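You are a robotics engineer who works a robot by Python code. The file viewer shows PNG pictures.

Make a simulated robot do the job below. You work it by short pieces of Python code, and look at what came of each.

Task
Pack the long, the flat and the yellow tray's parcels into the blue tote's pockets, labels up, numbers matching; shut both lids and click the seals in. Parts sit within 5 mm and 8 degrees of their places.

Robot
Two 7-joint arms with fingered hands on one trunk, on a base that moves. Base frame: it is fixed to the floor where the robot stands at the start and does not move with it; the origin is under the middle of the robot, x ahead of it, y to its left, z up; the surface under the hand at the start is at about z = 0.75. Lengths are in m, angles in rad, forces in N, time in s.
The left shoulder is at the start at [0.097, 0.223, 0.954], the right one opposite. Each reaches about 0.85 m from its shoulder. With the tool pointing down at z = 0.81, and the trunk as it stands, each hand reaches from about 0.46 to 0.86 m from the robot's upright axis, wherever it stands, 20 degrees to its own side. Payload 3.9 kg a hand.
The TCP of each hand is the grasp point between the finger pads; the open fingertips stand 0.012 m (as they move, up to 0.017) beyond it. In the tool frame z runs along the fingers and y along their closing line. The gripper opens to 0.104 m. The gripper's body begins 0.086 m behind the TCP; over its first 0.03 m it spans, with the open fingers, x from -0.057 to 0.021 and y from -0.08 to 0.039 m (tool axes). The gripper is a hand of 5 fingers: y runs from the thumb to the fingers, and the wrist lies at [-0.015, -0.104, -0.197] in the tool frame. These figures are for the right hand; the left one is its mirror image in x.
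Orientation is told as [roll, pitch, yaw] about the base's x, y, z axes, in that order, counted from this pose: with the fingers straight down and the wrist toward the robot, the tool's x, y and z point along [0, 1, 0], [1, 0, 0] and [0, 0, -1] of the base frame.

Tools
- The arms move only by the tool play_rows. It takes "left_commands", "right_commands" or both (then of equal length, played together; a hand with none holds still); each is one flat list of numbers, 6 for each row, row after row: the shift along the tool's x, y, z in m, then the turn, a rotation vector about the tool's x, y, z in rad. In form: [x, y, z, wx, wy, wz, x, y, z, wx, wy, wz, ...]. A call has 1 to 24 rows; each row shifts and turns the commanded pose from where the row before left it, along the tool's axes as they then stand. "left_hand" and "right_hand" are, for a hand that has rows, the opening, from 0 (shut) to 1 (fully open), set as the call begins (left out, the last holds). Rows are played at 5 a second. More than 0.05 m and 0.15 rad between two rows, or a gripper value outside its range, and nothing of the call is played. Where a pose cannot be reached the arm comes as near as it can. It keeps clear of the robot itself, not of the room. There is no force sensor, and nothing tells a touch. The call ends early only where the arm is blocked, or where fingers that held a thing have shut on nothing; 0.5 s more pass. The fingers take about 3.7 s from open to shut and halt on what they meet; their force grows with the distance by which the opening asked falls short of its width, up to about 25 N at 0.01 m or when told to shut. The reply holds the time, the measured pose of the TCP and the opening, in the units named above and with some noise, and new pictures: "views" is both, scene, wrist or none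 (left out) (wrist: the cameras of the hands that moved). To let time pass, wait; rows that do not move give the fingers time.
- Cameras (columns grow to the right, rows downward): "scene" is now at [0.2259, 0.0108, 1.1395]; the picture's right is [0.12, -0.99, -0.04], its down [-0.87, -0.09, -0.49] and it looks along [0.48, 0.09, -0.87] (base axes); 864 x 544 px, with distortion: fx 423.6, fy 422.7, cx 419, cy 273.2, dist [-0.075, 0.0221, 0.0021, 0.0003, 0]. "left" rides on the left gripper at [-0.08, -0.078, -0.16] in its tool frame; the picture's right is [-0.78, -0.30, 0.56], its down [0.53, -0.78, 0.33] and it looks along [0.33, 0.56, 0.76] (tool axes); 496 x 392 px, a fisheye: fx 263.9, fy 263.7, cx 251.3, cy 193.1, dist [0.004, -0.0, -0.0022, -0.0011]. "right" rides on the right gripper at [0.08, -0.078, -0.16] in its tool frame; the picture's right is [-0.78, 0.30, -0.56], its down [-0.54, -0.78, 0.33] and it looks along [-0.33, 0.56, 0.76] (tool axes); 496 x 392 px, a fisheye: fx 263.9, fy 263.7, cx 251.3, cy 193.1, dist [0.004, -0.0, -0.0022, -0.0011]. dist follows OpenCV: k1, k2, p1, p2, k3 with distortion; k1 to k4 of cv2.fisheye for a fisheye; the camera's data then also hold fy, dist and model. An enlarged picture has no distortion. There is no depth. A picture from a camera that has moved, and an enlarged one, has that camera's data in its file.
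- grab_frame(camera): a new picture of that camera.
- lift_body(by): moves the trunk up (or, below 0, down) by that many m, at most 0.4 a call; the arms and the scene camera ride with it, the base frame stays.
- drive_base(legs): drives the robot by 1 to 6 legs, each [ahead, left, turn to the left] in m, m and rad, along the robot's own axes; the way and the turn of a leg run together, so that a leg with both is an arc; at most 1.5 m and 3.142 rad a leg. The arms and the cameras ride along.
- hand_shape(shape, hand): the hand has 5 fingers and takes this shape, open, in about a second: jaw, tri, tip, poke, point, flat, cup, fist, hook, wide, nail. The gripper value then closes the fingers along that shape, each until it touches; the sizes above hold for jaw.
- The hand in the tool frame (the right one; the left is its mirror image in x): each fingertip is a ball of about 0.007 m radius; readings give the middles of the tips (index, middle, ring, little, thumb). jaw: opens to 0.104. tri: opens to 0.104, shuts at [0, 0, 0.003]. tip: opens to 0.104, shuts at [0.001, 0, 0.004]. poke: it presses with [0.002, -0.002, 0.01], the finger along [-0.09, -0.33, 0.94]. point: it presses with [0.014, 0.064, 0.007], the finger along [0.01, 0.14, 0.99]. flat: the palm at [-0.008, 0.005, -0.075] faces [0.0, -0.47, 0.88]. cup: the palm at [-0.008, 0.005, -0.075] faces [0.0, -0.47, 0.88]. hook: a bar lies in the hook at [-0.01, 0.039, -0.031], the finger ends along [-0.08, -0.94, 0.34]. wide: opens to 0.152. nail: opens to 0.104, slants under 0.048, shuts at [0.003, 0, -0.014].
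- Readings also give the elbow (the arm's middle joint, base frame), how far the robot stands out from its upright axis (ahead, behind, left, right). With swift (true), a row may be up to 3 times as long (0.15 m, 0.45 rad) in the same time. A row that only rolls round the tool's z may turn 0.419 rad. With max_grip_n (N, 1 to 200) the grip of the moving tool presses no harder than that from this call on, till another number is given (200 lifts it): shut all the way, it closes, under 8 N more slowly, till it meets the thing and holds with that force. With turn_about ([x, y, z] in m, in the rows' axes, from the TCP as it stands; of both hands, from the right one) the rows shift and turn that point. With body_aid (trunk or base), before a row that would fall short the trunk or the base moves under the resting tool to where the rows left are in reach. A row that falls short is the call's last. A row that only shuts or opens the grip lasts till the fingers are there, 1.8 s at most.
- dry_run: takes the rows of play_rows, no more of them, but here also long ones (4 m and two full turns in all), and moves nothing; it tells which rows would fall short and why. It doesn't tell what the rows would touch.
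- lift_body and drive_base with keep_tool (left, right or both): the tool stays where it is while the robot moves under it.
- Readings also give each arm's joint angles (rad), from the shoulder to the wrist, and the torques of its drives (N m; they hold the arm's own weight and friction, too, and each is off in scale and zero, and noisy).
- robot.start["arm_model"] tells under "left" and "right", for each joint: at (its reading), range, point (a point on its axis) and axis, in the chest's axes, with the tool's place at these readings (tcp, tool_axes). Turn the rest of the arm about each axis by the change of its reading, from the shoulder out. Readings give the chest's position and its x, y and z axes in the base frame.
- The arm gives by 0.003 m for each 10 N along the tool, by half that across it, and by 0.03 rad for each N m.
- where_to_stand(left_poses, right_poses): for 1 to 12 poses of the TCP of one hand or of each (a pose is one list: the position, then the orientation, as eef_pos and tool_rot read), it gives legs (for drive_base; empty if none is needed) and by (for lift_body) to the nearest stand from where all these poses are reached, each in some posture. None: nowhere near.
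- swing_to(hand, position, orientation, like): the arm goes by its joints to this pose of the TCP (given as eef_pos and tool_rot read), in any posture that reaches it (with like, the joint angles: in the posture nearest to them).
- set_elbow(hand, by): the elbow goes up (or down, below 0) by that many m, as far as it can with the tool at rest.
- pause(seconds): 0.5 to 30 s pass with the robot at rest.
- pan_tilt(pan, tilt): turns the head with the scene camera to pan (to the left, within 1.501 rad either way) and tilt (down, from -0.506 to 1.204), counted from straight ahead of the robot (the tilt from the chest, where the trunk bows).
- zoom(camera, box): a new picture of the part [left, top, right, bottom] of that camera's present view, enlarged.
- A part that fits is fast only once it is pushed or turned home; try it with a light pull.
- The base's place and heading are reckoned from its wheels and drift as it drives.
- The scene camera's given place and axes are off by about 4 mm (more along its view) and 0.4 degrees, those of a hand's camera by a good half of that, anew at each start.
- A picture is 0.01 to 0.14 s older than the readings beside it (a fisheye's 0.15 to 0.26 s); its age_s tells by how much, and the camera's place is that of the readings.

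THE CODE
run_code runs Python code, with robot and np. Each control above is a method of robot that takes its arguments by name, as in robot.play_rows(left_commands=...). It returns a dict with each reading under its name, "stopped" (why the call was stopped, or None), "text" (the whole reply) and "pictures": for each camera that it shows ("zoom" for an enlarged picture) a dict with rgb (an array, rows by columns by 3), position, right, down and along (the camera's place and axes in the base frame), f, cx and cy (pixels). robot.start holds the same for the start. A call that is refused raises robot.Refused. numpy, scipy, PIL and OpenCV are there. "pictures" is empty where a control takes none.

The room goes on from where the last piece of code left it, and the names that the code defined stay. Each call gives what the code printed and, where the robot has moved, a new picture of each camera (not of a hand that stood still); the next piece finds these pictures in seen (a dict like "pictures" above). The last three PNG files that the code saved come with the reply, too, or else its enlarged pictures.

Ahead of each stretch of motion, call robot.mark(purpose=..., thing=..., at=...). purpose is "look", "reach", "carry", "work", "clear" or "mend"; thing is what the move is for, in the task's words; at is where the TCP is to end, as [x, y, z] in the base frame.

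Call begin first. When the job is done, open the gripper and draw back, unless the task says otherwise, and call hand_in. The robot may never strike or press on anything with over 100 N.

Request:
begin()

```text
The code runs in /workdir/runs/start0.
clock: 0.0
left_eef_pos: [0.4574, 0.213, 1.0786]
left_tool_rot: [0.0, 0.002, 0.0]
left_gripper_width: 0.1038
left_shape: jaw
left_fingertips: [[-0.0062, 0.0582, 0.0031], [0.0116, 0.059, 0.0041], [0.028, 0.0598, 0.0007], [0.043, 0.057, -0.0192], [-0.0005, -0.0591, 0.0017]]
left_joint angles: [2.384, 0.819, -1.033, 1.857, 1.595, -2.012, 1.018]
left_joint torques: [9.73, -1.55, 5.38, -3.62, -0.38, 0.56, -0.02]
left_elbow: [0.2994, 0.4476, 1.0778]
right_eef_pos: [0.4271, -0.1899, 1.0005]
right_tool_rot: [-0.001, 0.003, -0.002]
right_gripper_width: 0.1039
right_shape: jaw
right_fingertips: [[0.0063, 0.0582, 0.003], [-0.0116, 0.06, 0.0041], [-0.0284, 0.0589, 0.0003], [-0.0434, 0.057, -0.0193], [0.0004, -0.0599, 0.0021]]
right_joint angles: [2.176, 0.846, -0.923, 2.162, 1.585, -2.012, 1.246]
right_joint torques: [10.79, -1.88, 4.69, -2.92, -0.7, 0.32, 0.03]
right_elbow: [0.3151, -0.4582, 1.0317]
trunk travel left (down, up): [-0.094, 0.297]
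robot x, y, heading: [0.0017, 0.0017, -0.005]
stands out: [0.533, 0.447, 0.528, 0.533]
chest position: [0.0618, -0.0007, 0.9668]
chest axes: [[0.9512, 0.0, -0.3086], [0.0, 1.0, 0.0], [0.3086, 0.0, 0.9512]]
head pan, tilt: [0.129, 0.752]
at 0 s; pictures: scene, right, left
```

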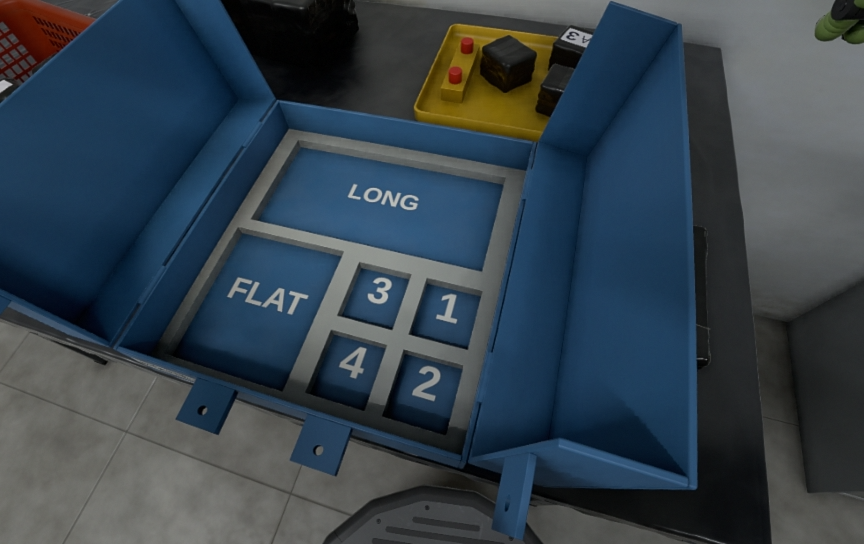

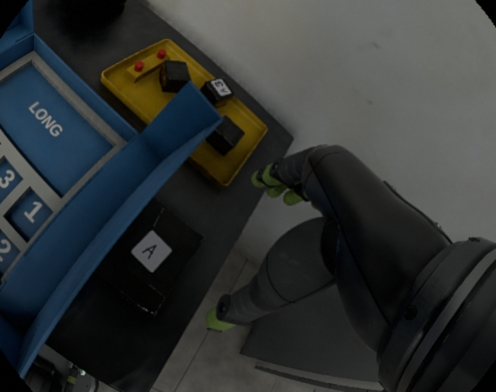

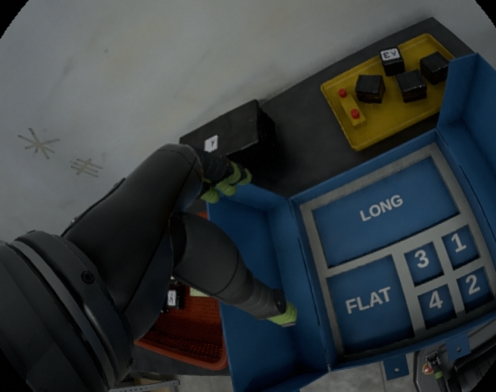

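```python
import json
print(robot.start.keys())
for k,v in robot.start.items():
    if k not in ('pictures','text'): print(k, v)
for k,p in robot.start['pictures'].items():
    print(k,{a:(b if a!='rgb' else b.shape) for a,b in p.items()})
print([m for m in dir(robot) if not m.startswith('_')])
```

```text
dict_keys(['stopped', 'text', 'clock', 'left_eef_pos', 'left_tool_rot', 'left_gripper_width', 'left_shape', 'left_fingertips', 'left_joint angles', 'left_joint torques', 'left_elbow', 'right_eef_pos', 'right_tool_rot', 'right_gripper_width', 'right_shape', 'right_fingertips', 'right_joint angles', 'right_joint torques', 'right_elbow', 'trunk travel left (down, up)', 'robot x, y, heading', 'stands out', 'chest position', 'chest axes', 'head pan, tilt', 'pictures', 'arm_model'])
stopped None
clock 0.0
left_eef_pos [0.4574, 0.213, 1.0786]
left_tool_rot [0.0, 0.002, 0.0]
left_gripper_width 0.1038
left_shape jaw
left_fingertips [[-0.0062, 0.0582, 0.0031], [0.0116, 0.059, 0.0041], [0.028, 0.0598, 0.0007], [0.043, 0.057, -0.0192], [-0.0005, -0.0591, 0.0017]]
left_joint angles [2.384, 0.819, -1.033, 1.857, 1.595, -2.012, 1.018]
left_joint torques [9.73, -1.55, 5.38, -3.62, -0.38, 0.56, -0.02]
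left_elbow [0.2994, 0.4476, 1.0778]
right_eef_pos [0.4271, -0.1899, 1.0005]
right_tool_rot [-0.001, 0.003, -0.002]
right_gripper_width 0.1039
right_shape jaw
right_fingertips [[0.0063, 0.0582, 0.003], [-0.0116, 0.06, 0.0041], [-0.0284, 0.0589, 0.0003], [-0.0434, 0.057, -0.0193], [0.0004, -0.0599, 0.0021]]
right_joint angles [2.176, 0.846, -0.923, 2.162, 1.585, -2.012, 1.246]
right_joint torques [10.79, -1.88, 4.69, -2.92, -0.7, 0.32, 0.03]
right_elbow [0.3151, -0.4582, 1.0317]
trunk travel left (down, up) [-0.094, 0.297]
robot x, y, heading [0.0017, 0.0017, -0.005]
stands out [0.533, 0.447, 0.528, 0.533]
chest position [0.0618, -0.0007, 0.9668]
chest axes [[0.9512, 0.0, -0.3086], [0.0, 1.0, 0.0], [0.3086, 0.0, 0.9512]]
head pan, tilt [0.129, 0.752]
arm_model {'left': {'at': [2.38342, 0.81786, -1.03271, 1.85773, 1.59558, -2.01202, 1.01823], 'range': [[-1.15192, 2.96706], [-0.40143, 2.56563], [-2.56563, 2.56563], [0.03491, 2.51327], [-2.86234, 2.86234], [-2.00713, 2.00713], [-3.00197, 3.00197]], 'point': [[0.0375, 0.1535, 0.0001], [0.0375, 0.223, 0.0001], [0.0836, 0.2947, 0.049], [0.1923, 0.4503, 0.1793], [0.1941, 0.3865, 0.2547], [0.178, 0.2283, 0.385], [0.2231, 0.2283, 0.3535]], 'axis': [[0.0, -1.0, 0.0], [-0.7277, 0.0, 0.6859], [-0.4689, -0.7297, -0.4976], [0.8814, -0.3504, -0.3168], [0.0782, 0.7696, -0.6337], [-0.4875, -0.5249, -0.6977], [-0.8197, -0.0001, 0.5728]], 'slides': [False, False, False, False, False, False, False], 'tcp': [0.3384, 0.2133, 0.2298], 'tool_axes': [[-0.0001, 1.0, 0.0], [0.9508, 0.0001, 0.3099], [0.3099, 0.0, -0.9508]]}, 'right': {'at': [2.1773, 0.84596, -0.92363, 2.16316, 1.58389, -2.01184, 1.24547], 'range': [[-1.15192, 2.96706], [-0.40143, 2.56563], [-2.56563, 2.56563], [0.03491, 2.51327], [-2.86234, 2.86234], [-2.00713, 2.00713], [-3.00197, 3.00197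]], 'point': [[0.0376, -0.1536, 0.0001], [0.0376, -0.2231, 0.0001], [0.091, -0.2967, 0.0374], [0.2186, -0.4578, 0.141], [0.2115, -0.3814, 0.2033], [0.1738, -0.2052, 0.3024], [0.2189, -0.2052, 0.2709]], 'axis': [[0.0, -1.0, 0.0], [0.5719, 0.0, -0.8203], [0.5438, -0.7487, 0.3791], [-0.8265, -0.3997, 0.3963], [-0.1833, 0.8568, 0.482], [0.543, -0.3205, 0.7762], [0.8193, -0.0005, -0.5733]], 'slides': [False, False, False, False, False, False, False], 'tcp': [0.3342, -0.1903, 0.1471], 'tool_axes': [[0.0009, 1.0, 0.0004], [0.951, -0.001, 0.3093], [0.3093, 0.0001, -0.951]]}}
scene {'position': array([0.2259, 0.0108, 1.1395]), 'right': array([ 0.1225, -0.9917, -0.0397]), 'down': array([-0.8697, -0.088 , -0.4858]), 'along': array([ 0.4782,  0.094 , -0.8732]), 'f': 423.6, 'cx': 419.0, 'cy': 273.2, 'fy': 422.7, 'dist': array([-0.075 ,  0.0221,  0.0021,  0.0003,  0.    ]), 'model': 'radial', 'age_s': 0.048, 'rgb': (544, 864, 3)}
right {'position': array([ 0.3497, -0.1096,  1.1613]), 'right': array([ 0.2969, -0.776 ,  0.5565]), 'down': array([-0.7787, -0.5341, -0.3293]), 'along': array([ 0.5528, -0.3355, -0.7628]), 'f': 263.9, 'cx': 251.3, 'cy': 193.1, 'fy': 263.7, 'dist': array([ 0.004 , -0.    , -0.0022, -0.0011]), 'model': 'fisheye', 'age_s': 0.201, 'rgb': (392, 496, 3)}
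left {'position': array([0.38  , 0.1311, 1.2376]), 'right': array([-0.296 , -0.7764, -0.5564]), 'down': array([-0.7773,  0.5343, -0.332 ]), 'along': array([ 0.555 ,  0.3343, -0.7618]), 'f': 263.9, 'cx': 251.3, 'cy': 193.1, 'fy': 263.7, 'dist': array([ 0.004 , -0.    , -0.0022, -0.0011]), 'model': 'fisheye', 'age_s': 0.244, 'rgb': (392, 496, 3)}
['Refused', 'start']
at 0 s; pictures: none, as the robot has not moved
```

```python
import cv2
from PIL import Image
from scipy.spatial.transform import Rotation as Rot
np.set_printoptions(precision=4,suppress=True,linewidth=160)
def Kmat(p): return np.array([[p['f'],0,p['cx']],[0,p.get('fy',p['f']),p['cy']],[0,0,1.]])
def Rcam(p): return np.array([p['right'],p['down'],p['along']]).T
def ray(p,u,v):
    pt=np.array([[[u,v]]],float); m=p.get('model')
    if p.get('dist') is None: x=np.array([(u-p['cx'])/p['f'],(v-p['cy'])/p.get('fy',p['f'])])
    elif m=='fisheye': x=cv2.fisheye.undistortPoints(pt,Kmat(p),np.array(p['dist'],float))[0,0]
    else: x=cv2.undistortPointsIter(pt,Kmat(p),np.array(p['dist'],float),None,None,(3,100,1e-9))[0,0]
    d=Rcam(p)@np.array([x[0],x[1],1.]); return np.array(p['position'],float),d/np.linalg.norm(d)
def atz(p,u,v,z):
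    o,d=ray(p,u,v); return o+d*(z-o[2])/d[2]
def proj(p,X):
    X=np.atleast_2d(np.array(X,float)); c=(X-p['position'])@Rcam(p)
    if p.get('dist') is None:
        return np.stack([c[:,0]/c[:,2]*p['f']+p['cx'],c[:,1]/c[:,2]*p.get('fy',p['f'])+p['cy']],1)
    if p.get('model')=='fisheye':
        return cv2.fisheye.projectPoints(c[:,None,:],np.zeros(3),np.zeros(3),Kmat(p),np.array(p['dist'],float))[0][:,0]
    return cv2.projectPoints(c,np.zeros(3),np.zeros(3),Kmat(p),np.array(p['dist'],float))[0][:,0]
def tri(*obs):
    A=np.zeros((3,3));b=np.zeros(3);rs=[]
    for p,u,v in obs:
        o,d=ray(p,u,v);M=np.eye(3)-np.outer(d,d);A+=M;b+=M@o;rs.append((o,d))
    X=np.linalg.solve(A,b)
    return X,[float(np.linalg.norm(np.cross(X-o,d))) for o,d in rs]
def save(p,name,scale=1,gamma=1.0,box=None):
    a=p['rgb'] if isinstance(p,dict) else p
    a=np.asarray(a)
    if box: a=a[box[1]:box[3],box[0]:box[2]]
    if gamma!=1: a=(255*(a/255.)**gamma).astype(np.uint8)
    im=Image.fromarray(a.astype(np.uint8))
    if scale!=1: im=im.resize((int(im.width*scale),int(im.height*scale)),Image.BICUBIC)
    im.save(name)
def Z(cam,box):
    r=robot.zoom(camera=cam,box=list(box)); return r['pictures']['zoom']
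S0=robot.start['pictures']
zt=Z('left',(310,20,480,160)); save(zt,'a.png',gamma=0.6); print({a:(b if a!='rgb' else b.shape) for a,b in zt.items()})
zt2=Z('right',(90,25,280,195)); save(zt2,'b.png',gamma=0.6)
zt3=Z('right',(80,190,230,330)); save(zt3,'c.png',gamma=0.6)
```

```text
{'position': array([0.38  , 0.1311, 1.2376]), 'right': array([-0.296 , -0.7764, -0.5564]), 'down': array([-0.7773,  0.5343, -0.332 ]), 'along': array([ 0.555 ,  0.3343, -0.7618]), 'f': 383.1, 'cx': -87.3, 'cy': 493.2, 'age_s': 0.244, 'rgb': (496, 496, 3)}
at 0 s; pictures: a.png, b.png, c.png
```

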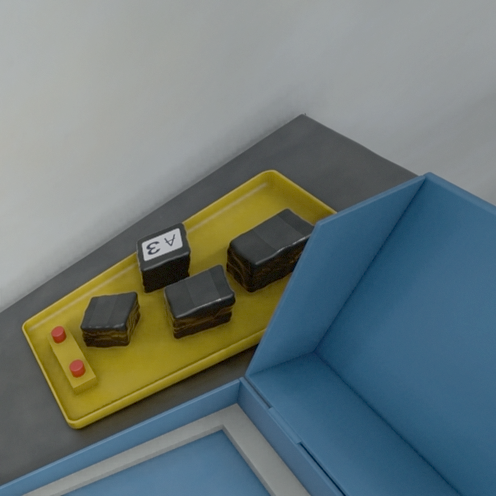

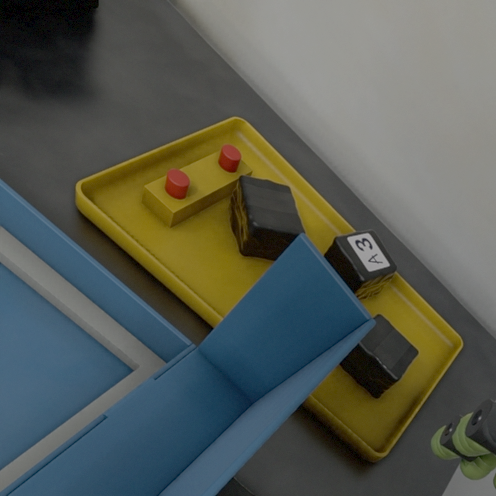

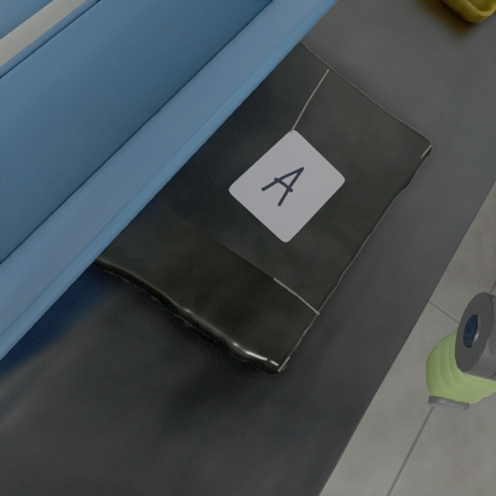

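```python
robot.mark(purpose="look",thing="long parcel and table",at=[0.4574,0.213,1.0786])
r=robot.pan_tilt(pan=0.55,tilt=0.45); H1=r['pictures']['scene']; print(r['text'])
save(H1,'a.png',scale=1.5,gamma=0.6)
```

```text
clock: 1.3
left_eef_pos: [0.4576, 0.2129, 1.0785]
left_tool_rot: [0.0, 0.002, 0.0]
left_gripper_width: 0.1038
left_shape: jaw
left_fingertips: [[-0.0062, 0.0582, 0.0031], [0.0116, 0.059, 0.0041], [0.028, 0.0598, 0.0007], [0.043, 0.057, -0.0192], [-0.0005, -0.0591, 0.0017]]
left_joint angles: [2.382, 0.817, -1.033, 1.857, 1.595, -2.012, 1.018]
left_joint torques: [9.58, -1.65, 5.28, -3.65, -0.36, 0.55, -0.02]
left_elbow: [0.2982, 0.4481, 1.0782]
right_eef_pos: [0.4271, -0.19, 1.0004]
right_tool_rot: [-0.001, 0.005, -0.002]
right_gripper_width: 0.1039
right_shape: jaw
right_fingertips: [[0.0063, 0.0582, 0.003], [-0.0116, 0.06, 0.0041], [-0.0284, 0.0589, 0.0003], [-0.0434, 0.057, -0.0193], [0.0004, -0.0599, 0.0021]]
right_joint angles: [2.176, 0.846, -0.923, 2.162, 1.585, -2.012, 1.244]
right_joint torques: [11.1, -2.17, 4.64, -3.0, -0.7, 0.35, 0.02]
right_elbow: [0.3151, -0.4582, 1.0317]
trunk travel left (down, up): [-0.094, 0.297]
robot x, y, heading: [0.0017, 0.0017, -0.005]
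stands out: [0.533, 0.447, 0.528, 0.533]
chest position: [0.0618, -0.0006, 0.9668]
chest axes: [[0.9512, 0.0, -0.3086], [0.0, 1.0, -0.0001], [0.3086, 0.0001, 0.9512]]
head pan, tilt: [0.548, 0.45]
at 1 s; pictures: scene, a.png
```

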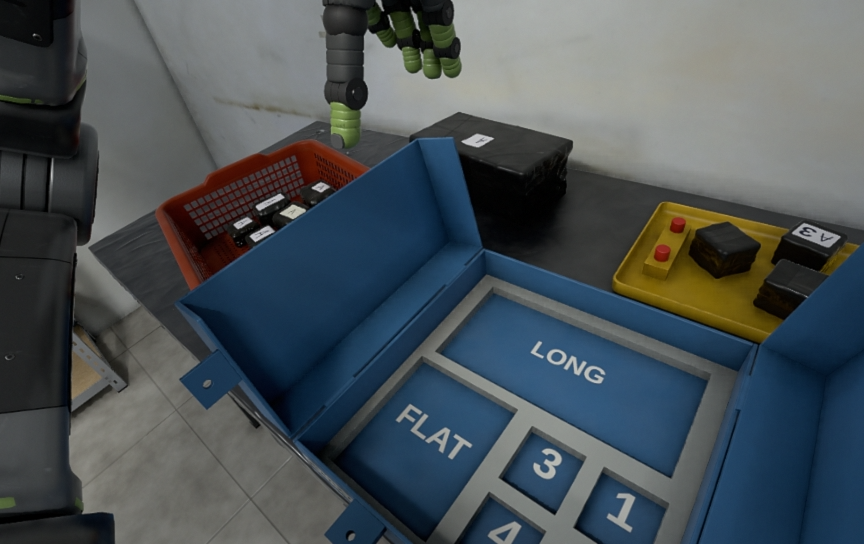

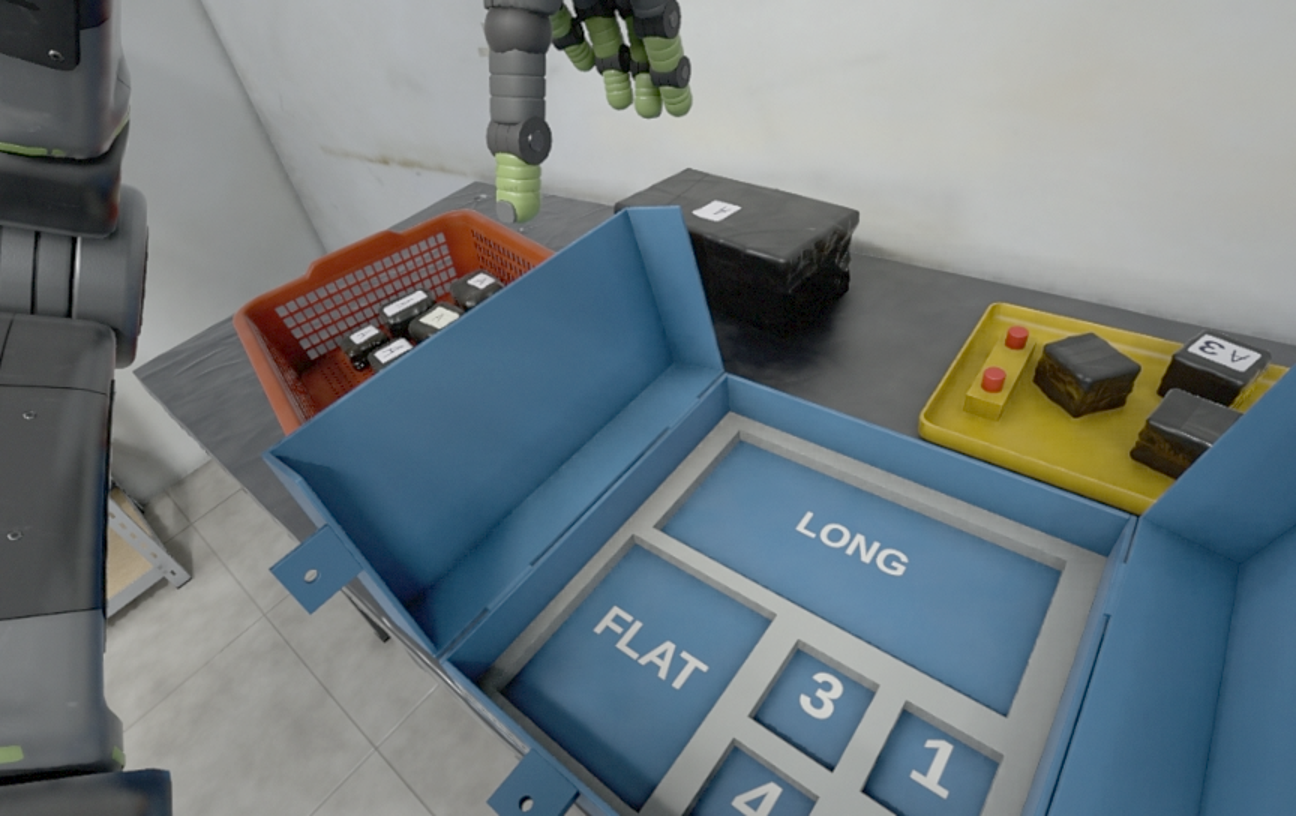

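```python
z1=Z('scene',(390,85,610,235)); save(z1,'a.png',gamma=0.45)
z2=Z('scene',(600,170,864,350)); save(z2,'b.png',gamma=0.55)
z3=Z('scene',(180,150,360,270)); save(z3,'c.png',gamma=0.7)
```

```text
at 1 s; pictures: a.png, b.png, c.png
```

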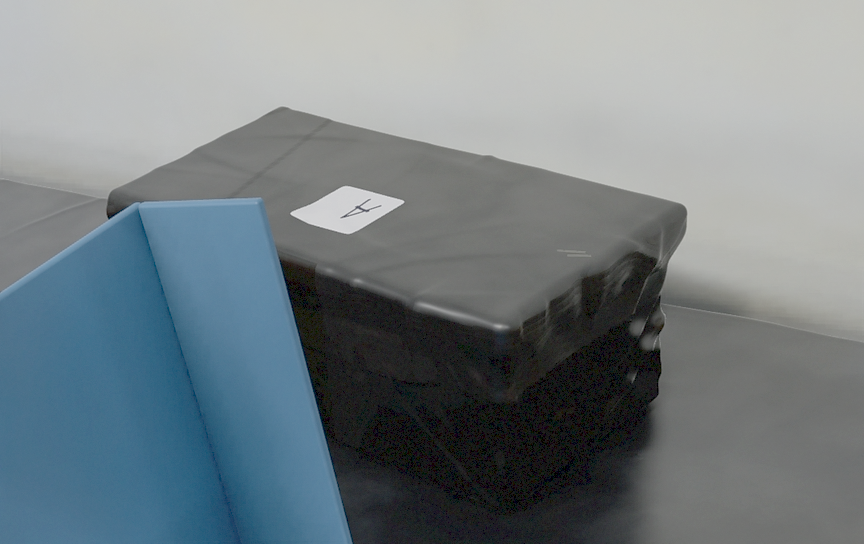

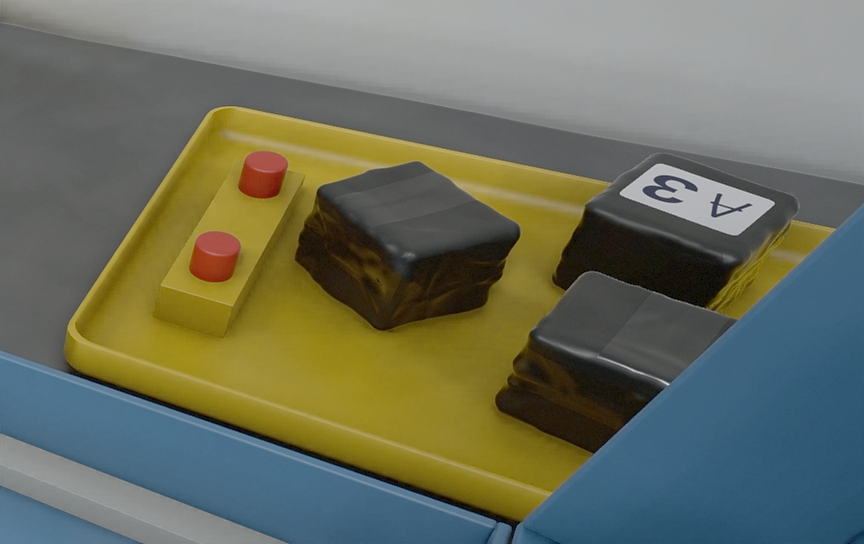

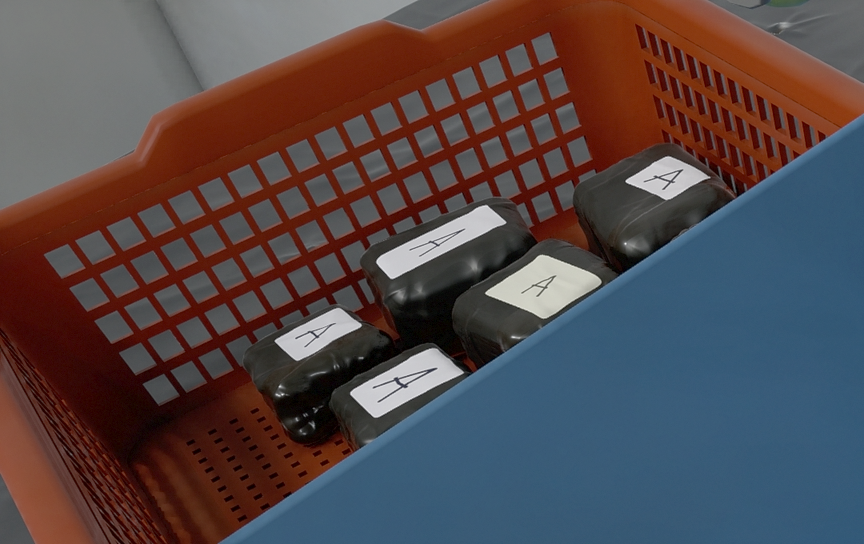

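```python
zl_tab=Z('scene',(150,270,420,544)); 
robot.mark(purpose="look",thing="yellow tray and flat parcel",at=[0.4271,-0.19,1.0])
r=robot.pan_tilt(pan=-0.3,tilt=0.62); H2=r['pictures']['scene']
save(H2,'a.png',scale=1.5,gamma=0.6)
save(zl_tab,'b.png',gamma=0.6)
print({a:(b if a!='rgb' else b.shape) for a,b in H2.items()})
print({a:(b if a!='rgb' else b.shape) for a,b in H1.items()})
```

```text
{'position': array([ 0.231 , -0.0262,  1.1497]), 'right': array([-0.2806, -0.9555,  0.0911]), 'down': array([-0.7799,  0.1717, -0.6019]), 'along': array([ 0.5594, -0.2399, -0.7934]), 'f': 423.6, 'cx': 419.0, 'cy': 273.2, 'fy': 422.7, 'dist': array([-0.075 ,  0.0221,  0.0021,  0.0003,  0.    ]), 'model': 'radial', 'age_s': 0.028, 'rgb': (544, 864, 3)}
{'position': array([0.2306, 0.0485, 1.1661]), 'right': array([ 0.4958, -0.8534, -0.1608]), 'down': array([-0.6316, -0.2273, -0.7412]), 'along': array([ 0.596 ,  0.4691, -0.6517]), 'f': 423.6, 'cx': 419.0, 'cy': 273.2, 'fy': 422.7, 'dist': array([-0.075 ,  0.0221,  0.0021,  0.0003,  0.    ]), 'model': 'radial', 'age_s': 0.026, 'rgb': (544, 864, 3)}
at 3 s; pictures: scene, a.png, b.png
```

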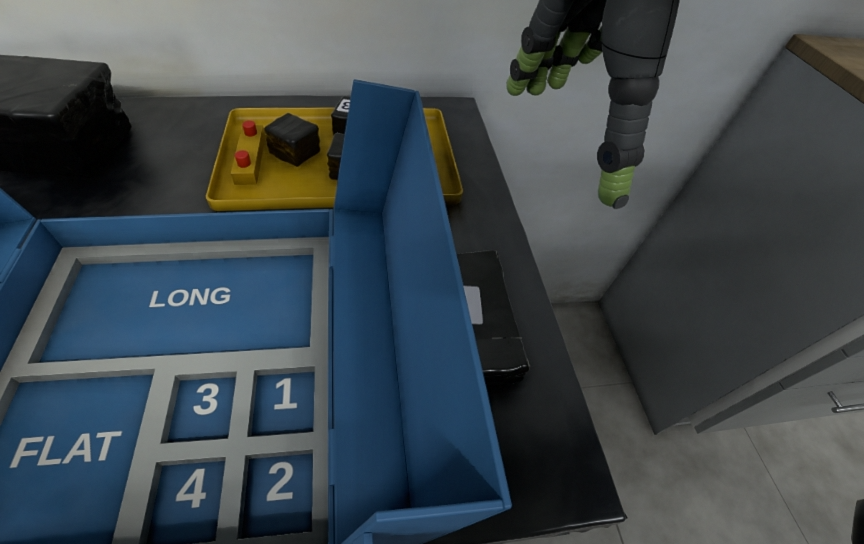

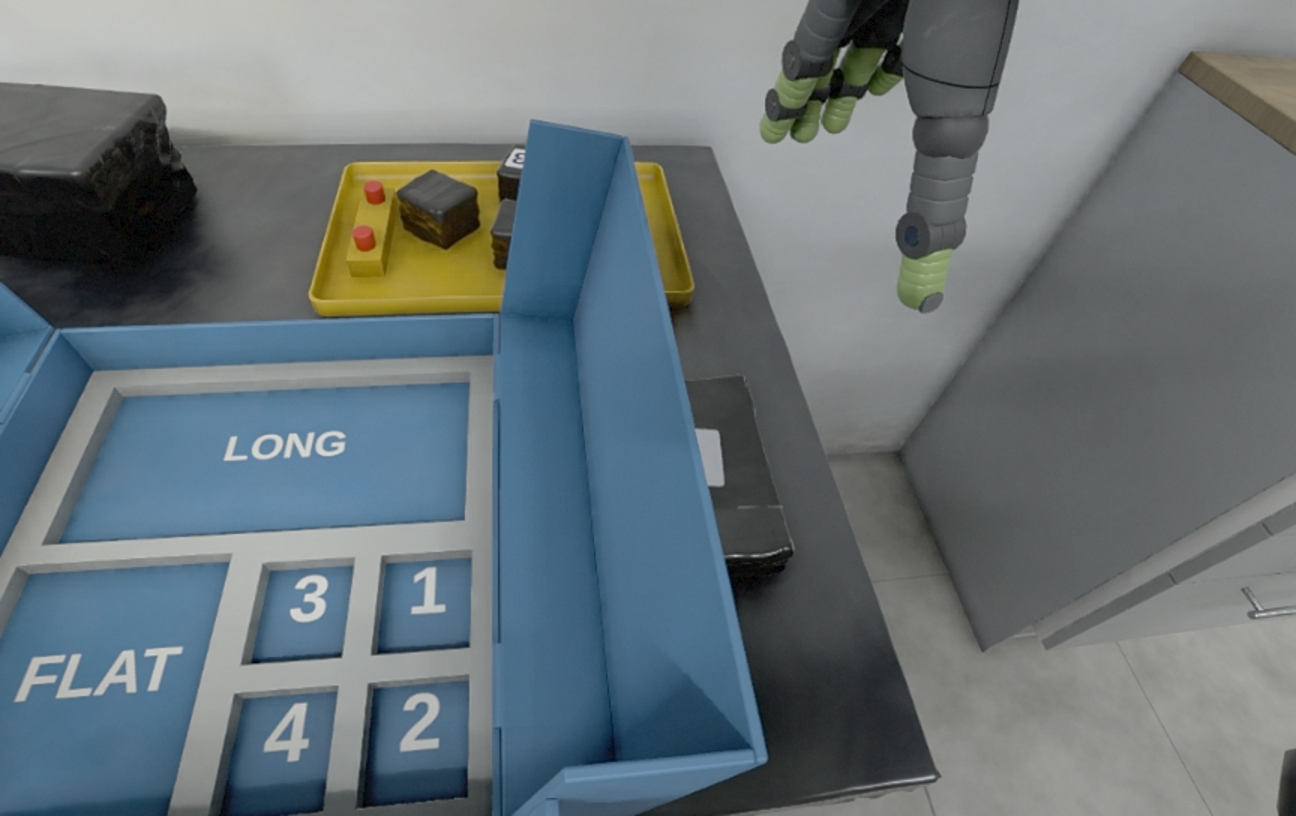

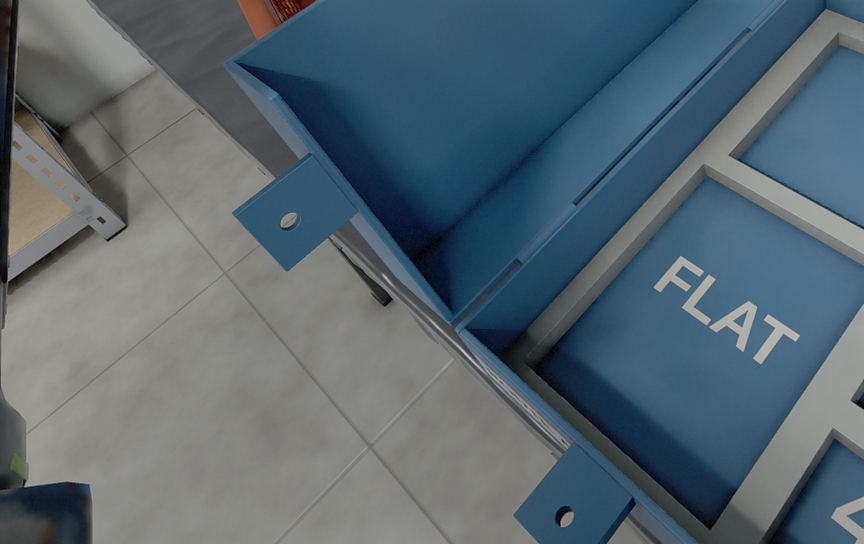

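```python
zL_tote=Z('left',(270,120,496,392)); save(zL_tote,'a.png',scale=2,gamma=0.6)
zR_tote=Z('right',(0,10,230,300)); save(zR_tote,'b.png',scale=2,gamma=0.6)
save(S0['scene'],'c.png',scale=1.5,gamma=0.6)
print(zL_tote['f'],zR_tote['f'])
```

```text
193.8 176.9
at 3 s; pictures: a.png, b.png, c.png
```

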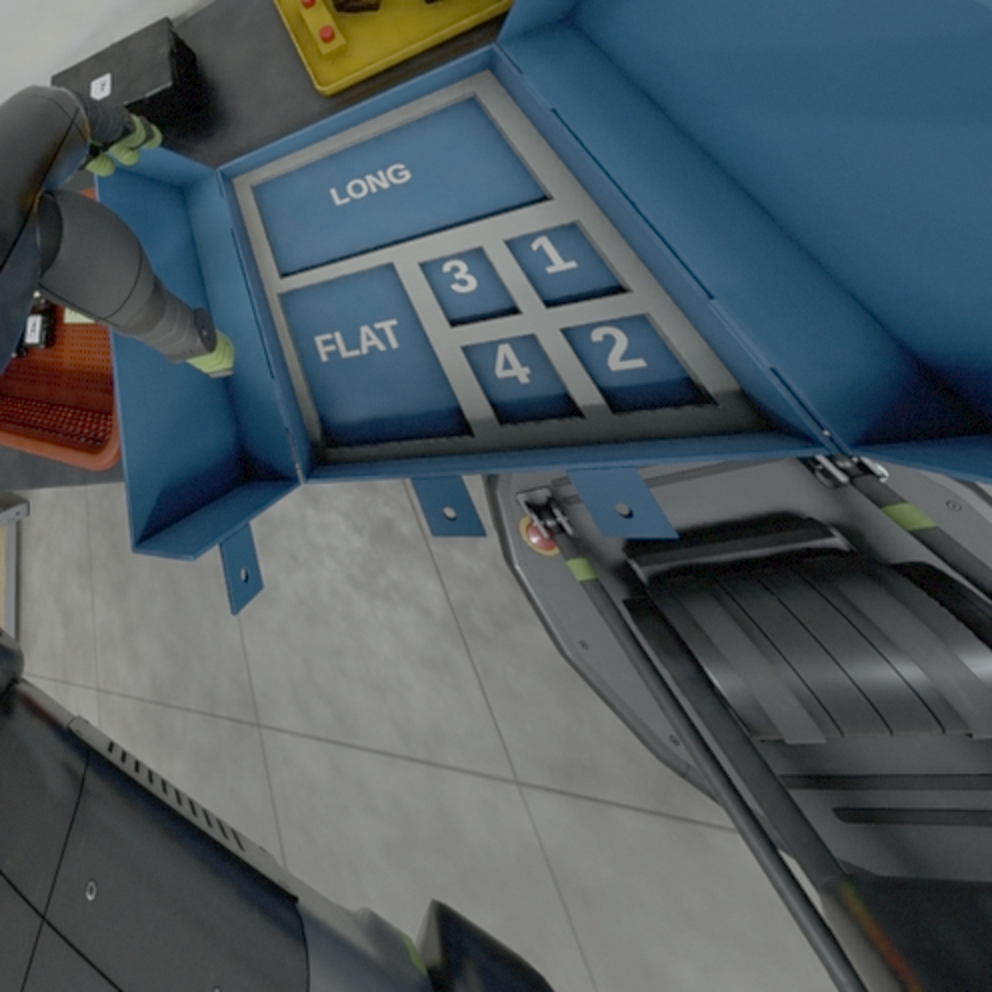

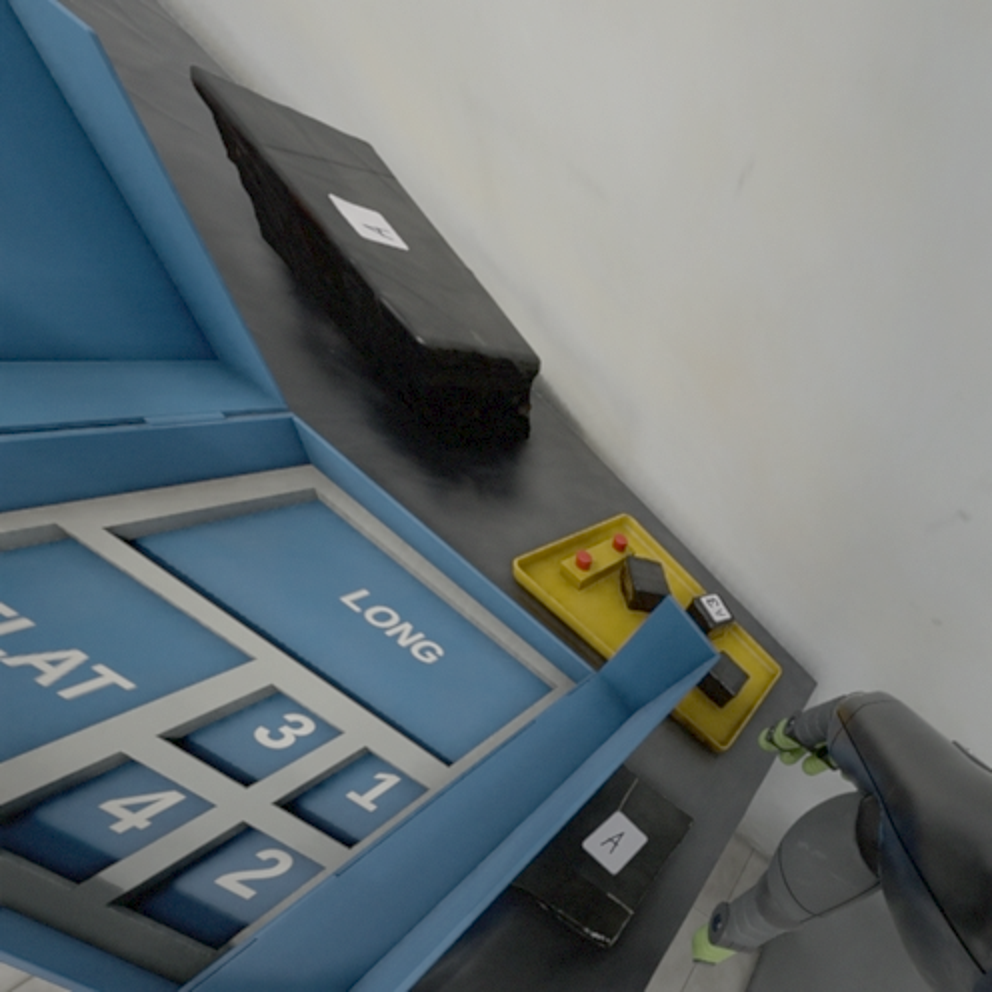

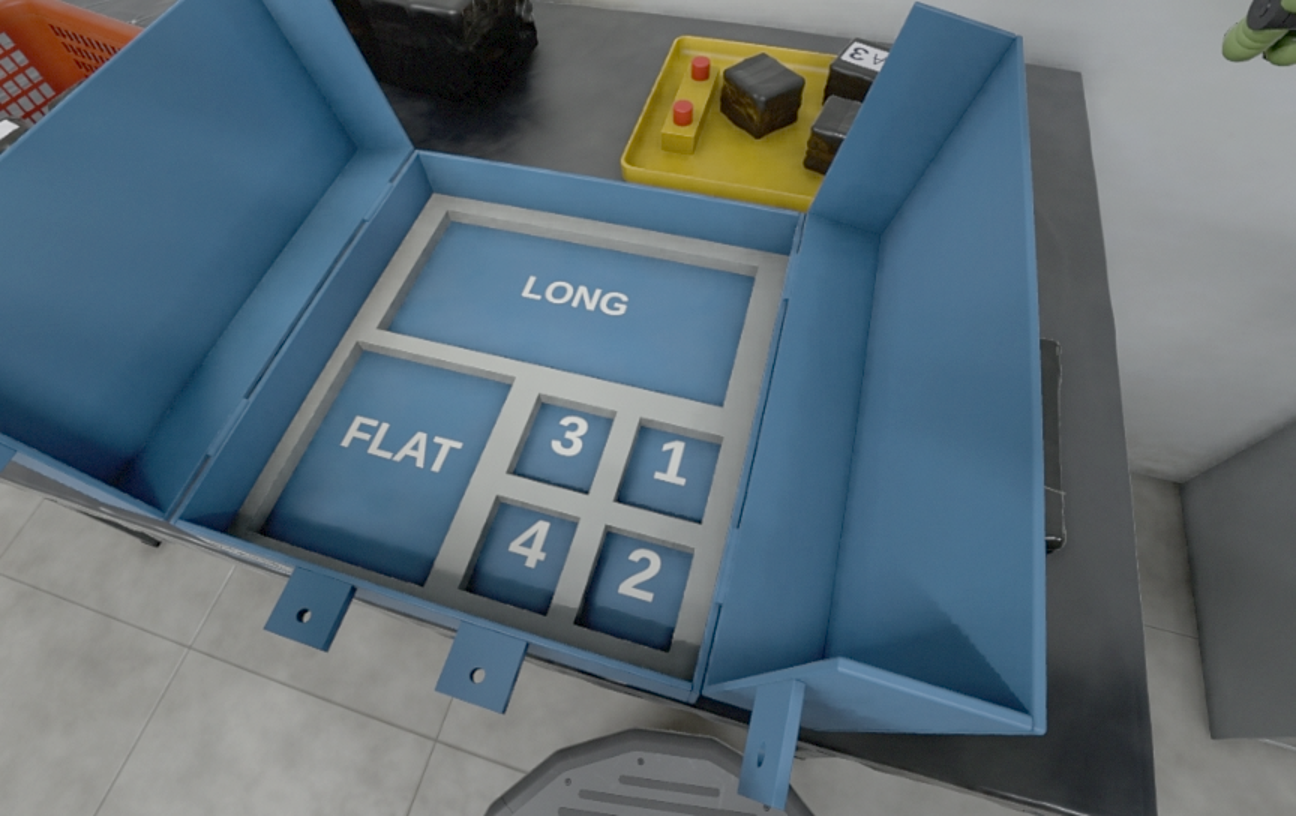

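```python
def sc(p,u,v,s): return (p,(u+0.5)/s-0.5,(v+0.5)/s-0.5)
L=lambda u,v: sc(zL_tote,u,v,2); R=lambda u,v: sc(zR_tote,u,v,2); S=lambda u,v: sc(S0['scene'],u,v,1.5)
A1=lambda u,v: sc(H1,u,v,1.5); A2=lambda u,v: sc(H2,u,v,1.5)
pts={
'long FL':[L(251,187),R(316,490),S(447,210)],
'long FR':[L(474,91),R(559,686),S(757,267)],
'long NL':[L(278,277),R(101,528),S(376,328)],
'long NR':[L(553,198),R(447,768),S(723,407)],
'3FL':[L(418,262),R(272,685),S(539,394)],
'3NR':[L(522,314),R(253,787),S(588,493)],
'2NR':[L(718,402),R(218,950),S(669,652)],
'2FL':[L(560,328),R(245,822),S(606,525)],
'flatFR':[L(394,262),R(257,659),S(515,377)],
'flatFL':[L(279,293),R(57,526),S(358,341)],
'flatNR':[L(474,435),S(424,586)],
'rimFL':[L(221,170),R(294,416),S(415,151)],
'rimFR':[L(495,45),R(597,672),S(803,213)],
'rimNL':[L(303,480),S(172,521)],
'rimNR':[L(822,443),S(697,695)],
'holeL':[L(449,513),S(303,614)],
'holeR':[L(624,510),S(477,675)],
'lidholeL':[L(244,575),A1(311,575)],
'Rlid far a':[S(917,3),R(670,596),A2(531,120),(zt,316,224)],
'Rlid far b':[S(1020,37),R(719,656),A2(627,137),(zt,428,173)],
'Rlid near b':[S(1045,733),A2(765,762)],
'Llid near b':[L(134,551),A1(266,455)],
'Llid near a':[L(193,560),A1(300,478)],
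'Llid far a':[R(93,33),A1(680,207)],
'seal1':[R(583,557),S(682,106),L(327,32),(zt,78,366),(zt2,177,177),(z2,216,243)],
'seal2':[R(620,540),S(700,62),(zt,58,331),(zt2,231,152),(z2,265,161)],
'long top NR':[(z1,508,328),R(424,343)],
'long top FR':[(z1,684,207),R(538,364)],
'long top FL':[(z1,283,108),R(369,143)],
'long top NL':[(z1,109,193),R(192,68)],
'table FR':[(zt,303,114),R(817,682),A2(711,147)],
'tray NL':[(zt,73,424),(zt2,78,184),(z2,68,335)],
'tray FL':[(zt,24,325),(zt2,240,118),(z2,218,108)],
'tray FR':[(zt,273,170),(zt2,463,342)],
}
P={}
for k,o in pts.items():
    X,e=tri(*o); P[k]=X; print(k,X,np.round(np.array(e)*1000,1))
```

```text
long FL [0.6007 0.2264 0.7712] [1.5 1.8 2.2]
long FR [ 0.5638 -0.0287  0.7679] [2.1 2.4 2.8]
long NL [0.4804 0.249  0.7692] [5.2 5.2 1.9]
long NR [ 0.4378 -0.0081  0.7691] [4.6 4.7 3.4]
3FL [0.4356 0.115  0.7693] [4.1 4.1 1.8]
3NR [0.3682 0.0709 0.7668] [2.4 2.6 1.8]
2NR [0.2811 0.0115 0.767 ] [4.4 3.3 2.8]
2FL [0.3487 0.0563 0.7685] [4.1 3.8 1.7]
flatFR [0.4458 0.1334 0.7717] [2.6 2.8 1.5]
flatFL [0.4651 0.2557 0.7724] [3.6 3.6 0.9]
flatNR [0.3012 0.1602 0.7578] [1.4 1.4]
rimFL [0.6198 0.2428 0.8165] [1.4 1.1 0.4]
rimFR [ 0.5774 -0.055   0.812 ] [1.9 1.7 3.1]
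rimNL [0.3103 0.3042 0.8033] [2.2 2.2]
rimNR [ 0.2582 -0.0082  0.7809] [1.7 1.7]
holeL [0.2695 0.2035 0.8043] [1.9 1.9]
holeR [0.2523 0.1037 0.8007] [1.6 1.6]
lidholeL [0.2894 0.3271 0.9119] [1.5 1.5]
Rlid far a [ 0.5741 -0.0844  0.9623] [3.6 3.3 2.2 3.3]
Rlid far b [ 0.5653 -0.1393  0.9527] [3.  3.3 2.7 3. ]
Rlid near b [ 0.2408 -0.0848  0.964 ] [0.5 0.5]
Llid near b [0.3231 0.3838 0.95  ] [0.9 0.9]
Llid near a [0.3146 0.3284 0.9625] [1.2 1.2]
Llid far a [0.6204 0.2679 0.9685] [0.4 0.4]
seal1 [0.7183 0.0417 0.7953] [3.3 2.6 2.9 1.8 2.  3.7]
seal2 [0.7852 0.0299 0.796 ] [3.5 2.2 4.2 1.6 3.5]
long top NR [0.7452 0.2323 0.8604] [0.2 0.2]
long top FR [0.8494 0.1914 0.8637] [2.8 2.8]
long top FL [0.9309 0.423  0.8656] [0. 0.]
long top NL [0.8244 0.4697 0.8617] [1.3 1.3]
table FR [ 0.8822 -0.3547  0.7462] [1.5 4.4 5.8]
tray NL [0.661  0.0868 0.7779] [1.5 1.3 2.6]
tray FL [0.8577 0.0547 0.777 ] [2.5 2.3 3.4]
tray FR [ 0.8115 -0.2608  0.7724] [0.1 0.1]
at 3 s; pictures: none, as the robot has not moved
```

```python
from scipy.optimize import least_squares
AM=robot.start['arm_model']
R0=np.array([[0,1,0],[1,0,0],[0,0,-1.]]).T
def rpy2R(rpy): return Rot.from_euler('xyz',rpy).as_matrix()@R0
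def R2rpy(Rm): return Rot.from_matrix(Rm@R0.T).as_euler('xyz')
def rv(v): return Rot.from_rotvec(np.array(v,float)).as_matrix()
def _rod(a,t):
    K=np.array([[0,-a[2],a[1]],[a[2],0,-a[0]],[-a[1],a[0],0]]); return np.eye(3)+np.sin(t)*K+(1-np.cos(t))*K@K
AMn={h:dict(at=np.array(m['at']),rng=np.array(m['range']),pt=np.array(m['point']),ax=np.array([np.array(a)/np.linalg.norm(a) for a in m['axis']]),tcp=np.array(m['tcp']),R=Rot.from_matrix(np.array(m['tool_axes']).T).as_matrix()) for h,m in AM.items()}
def fk_c(h,q):
    m=AMn[h];Rm=np.eye(3);t=np.zeros(3);ps=[];axs=[]
    for i in range(7):
        ps.append(Rm@m['pt'][i]+t);axs.append(Rm@m['ax'][i])
        Ri=_rod(m['ax'][i],q[i]-m['at'][i]);ti=m['pt'][i]-Ri@m['pt'][i]
        t=Rm@ti+t;Rm=Rm@Ri
    return Rm@m['tcp']+t,Rm@m['R'],np.array(ps),np.array(axs)
def chest_of(r): return np.array(r['chest position']),Rot.from_matrix(np.array(r['chest axes']).T).as_matrix()
def fk(h,q,ch):
    p,Rm,ps,axs=fk_c(h,q);return ch[0]+ch[1]@p,ch[1]@Rm,ps@ch[1].T+ch[0],axs@ch[1].T
def ik(h,p,Rm,ch,q0,it=100,margin=0.03):
    q=np.array(q0,float);lo=AMn[h]['rng'][:,0]+margin;hi=AMn[h]['rng'][:,1]-margin
    q=np.clip(q,lo,hi)
    for i in range(it):
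        pp,RR,ps,axs=fk(h,q,ch)
        e=np.r_[p-pp,0.3*Rot.from_matrix(Rm@RR.T).as_rotvec()]
        if np.linalg.norm(e)<2e-4:break
        J=np.vstack([np.cross(axs,pp-ps).T,0.3*axs.T])
        free=np.ones(7,bool)
        for k in range(3):
            Jf=J*free
            dq=Jf.T@np.linalg.solve(Jf@Jf.T+1e-4*np.eye(6),e)
            bad=((q<=lo+1e-9)&(dq<0))|((q>=hi-1e-9)&(dq>0))
            if not bad.any():break
            free&=~bad
        s=np.abs(dq).max()
        if s>0.3:dq*=0.3/s
        q=np.clip(q+dq,lo,hi)
        if s<1e-5:break
    return q,np.linalg.norm(e)
ch0=chest_of(robot.start)
for h in ('left','right'):
    p,Rm,ps,axs=fk(h,robot.start[h+'_joint angles'],ch0);print(p,R2rpy(Rm));print(ps); print('joint pts in tool',(ps[4:]-p)@Rm,axs[4:]@Rm)
for nm,kw in [('near L',dict(left_poses=[[0.315,0.034,0.79,0,0,-0.15]])),
              ('near L yaw',dict(left_poses=[[0.315,0.034,0.79,0,0,-1.72]])),
              ('near R',dict(right_poses=[[0.315,0.034,0.79,0,0,-0.15]])),
              ('near+far',dict(right_poses=[[0.315,0.034,0.79,0,0,-0.15],[0.78,-0.11,0.79,0,0,-0.15]])),
              ('long',dict(left_poses=[[0.84,0.33,0.83,0,0,-0.33],[0.52,0.11,0.84,0,0,-0.15]])),
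              ('flat',dict(right_poses=[[0.47,-0.2,0.77,0,0,-0.15],[0.385,0.207,0.78,0,0,1.42]])),
             ]:
    r=robot.where_to_stand(**kw);print(nm,r['text'])
```

```text
[0.4548 0.2132 1.0812] [-0.0007 -0.0019  0.0018]
[[0.0975 0.1528 0.9553]
 [0.0975 0.2223 0.9553]
 [0.1564 0.2941 0.9876]
 [0.2998 0.4499 1.078 ]
 [0.3248 0.3862 1.1492]
 [0.3499 0.2281 1.2783]
 [0.3831 0.2282 1.2344]]
joint pts in tool [[ 0.1732 -0.1295 -0.0684]
 [ 0.015  -0.1044 -0.1973]
 [ 0.015  -0.0713 -0.1533]] [[ 0.7695 -0.1221  0.6269]
 [-0.525  -0.6797  0.5122]
 [-0.     -0.6018 -0.7986]]
[ 0.4251 -0.191   1.0034] [ 0.0014  0.0016 -0.0016]
[[ 0.0976 -0.1543  0.9553]
 [ 0.0976 -0.2238  0.9553]
 [ 0.1599 -0.2974  0.9742]
 [ 0.3133 -0.4585  1.0332]
 [ 0.3259 -0.3822  1.0947]
 [ 0.3209 -0.2061  1.2008]
 [ 0.354  -0.2061  1.1569]]
joint pts in tool [[-0.1912 -0.099  -0.0914]
 [-0.015  -0.1045 -0.1973]
 [-0.015  -0.0713 -0.1534]] [[ 0.8569 -0.0265 -0.5148]
 [-0.3192  0.7569 -0.5703]
 [ 0.      0.6018  0.7986]]
near L legs: []
by: 0.1
near L yaw legs: []
by: 0.0
near R legs: []
by: 0.1
near+far legs: [[0.075, 0.075, 0.0], [0.0, 0.0, 0.262]]
by: 0.2
long legs: [[0.075, 0.15, 0.0], [0.0, 0.0, -0.262]]
by: 0.0
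flat legs: []
by: 0.0
at 3 s; pictures: scene
```

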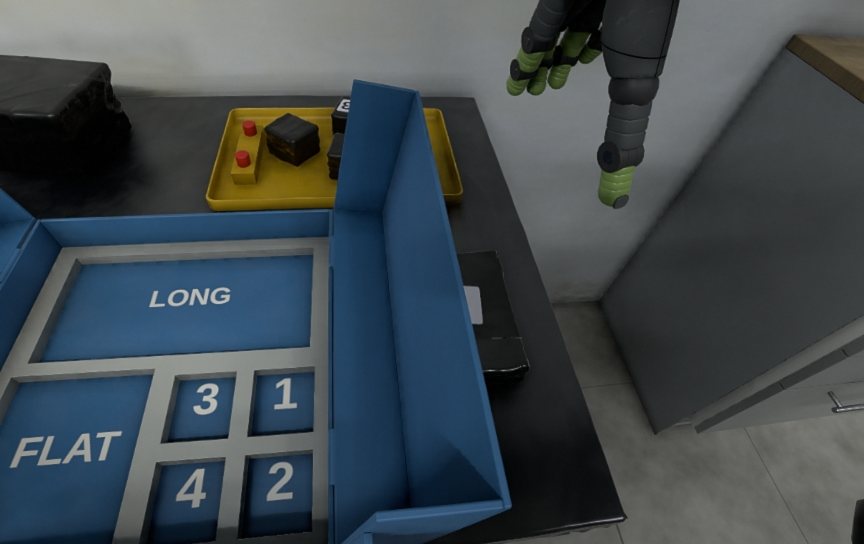

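```python
zL_par=Z('left',(350,35,455,115)); save(zL_par,'a.png',scale=2,gamma=0.5)
zR_par=Z('right',(155,55,250,160)); save(zR_par,'b.png',scale=2,gamma=0.5)
zS_par=Z('scene',(215,95,365,190)); save(zS_par,'c.png',scale=1.5,gamma=0.5)
```

```text
at 3 s; pictures: a.png, b.png, c.png
```

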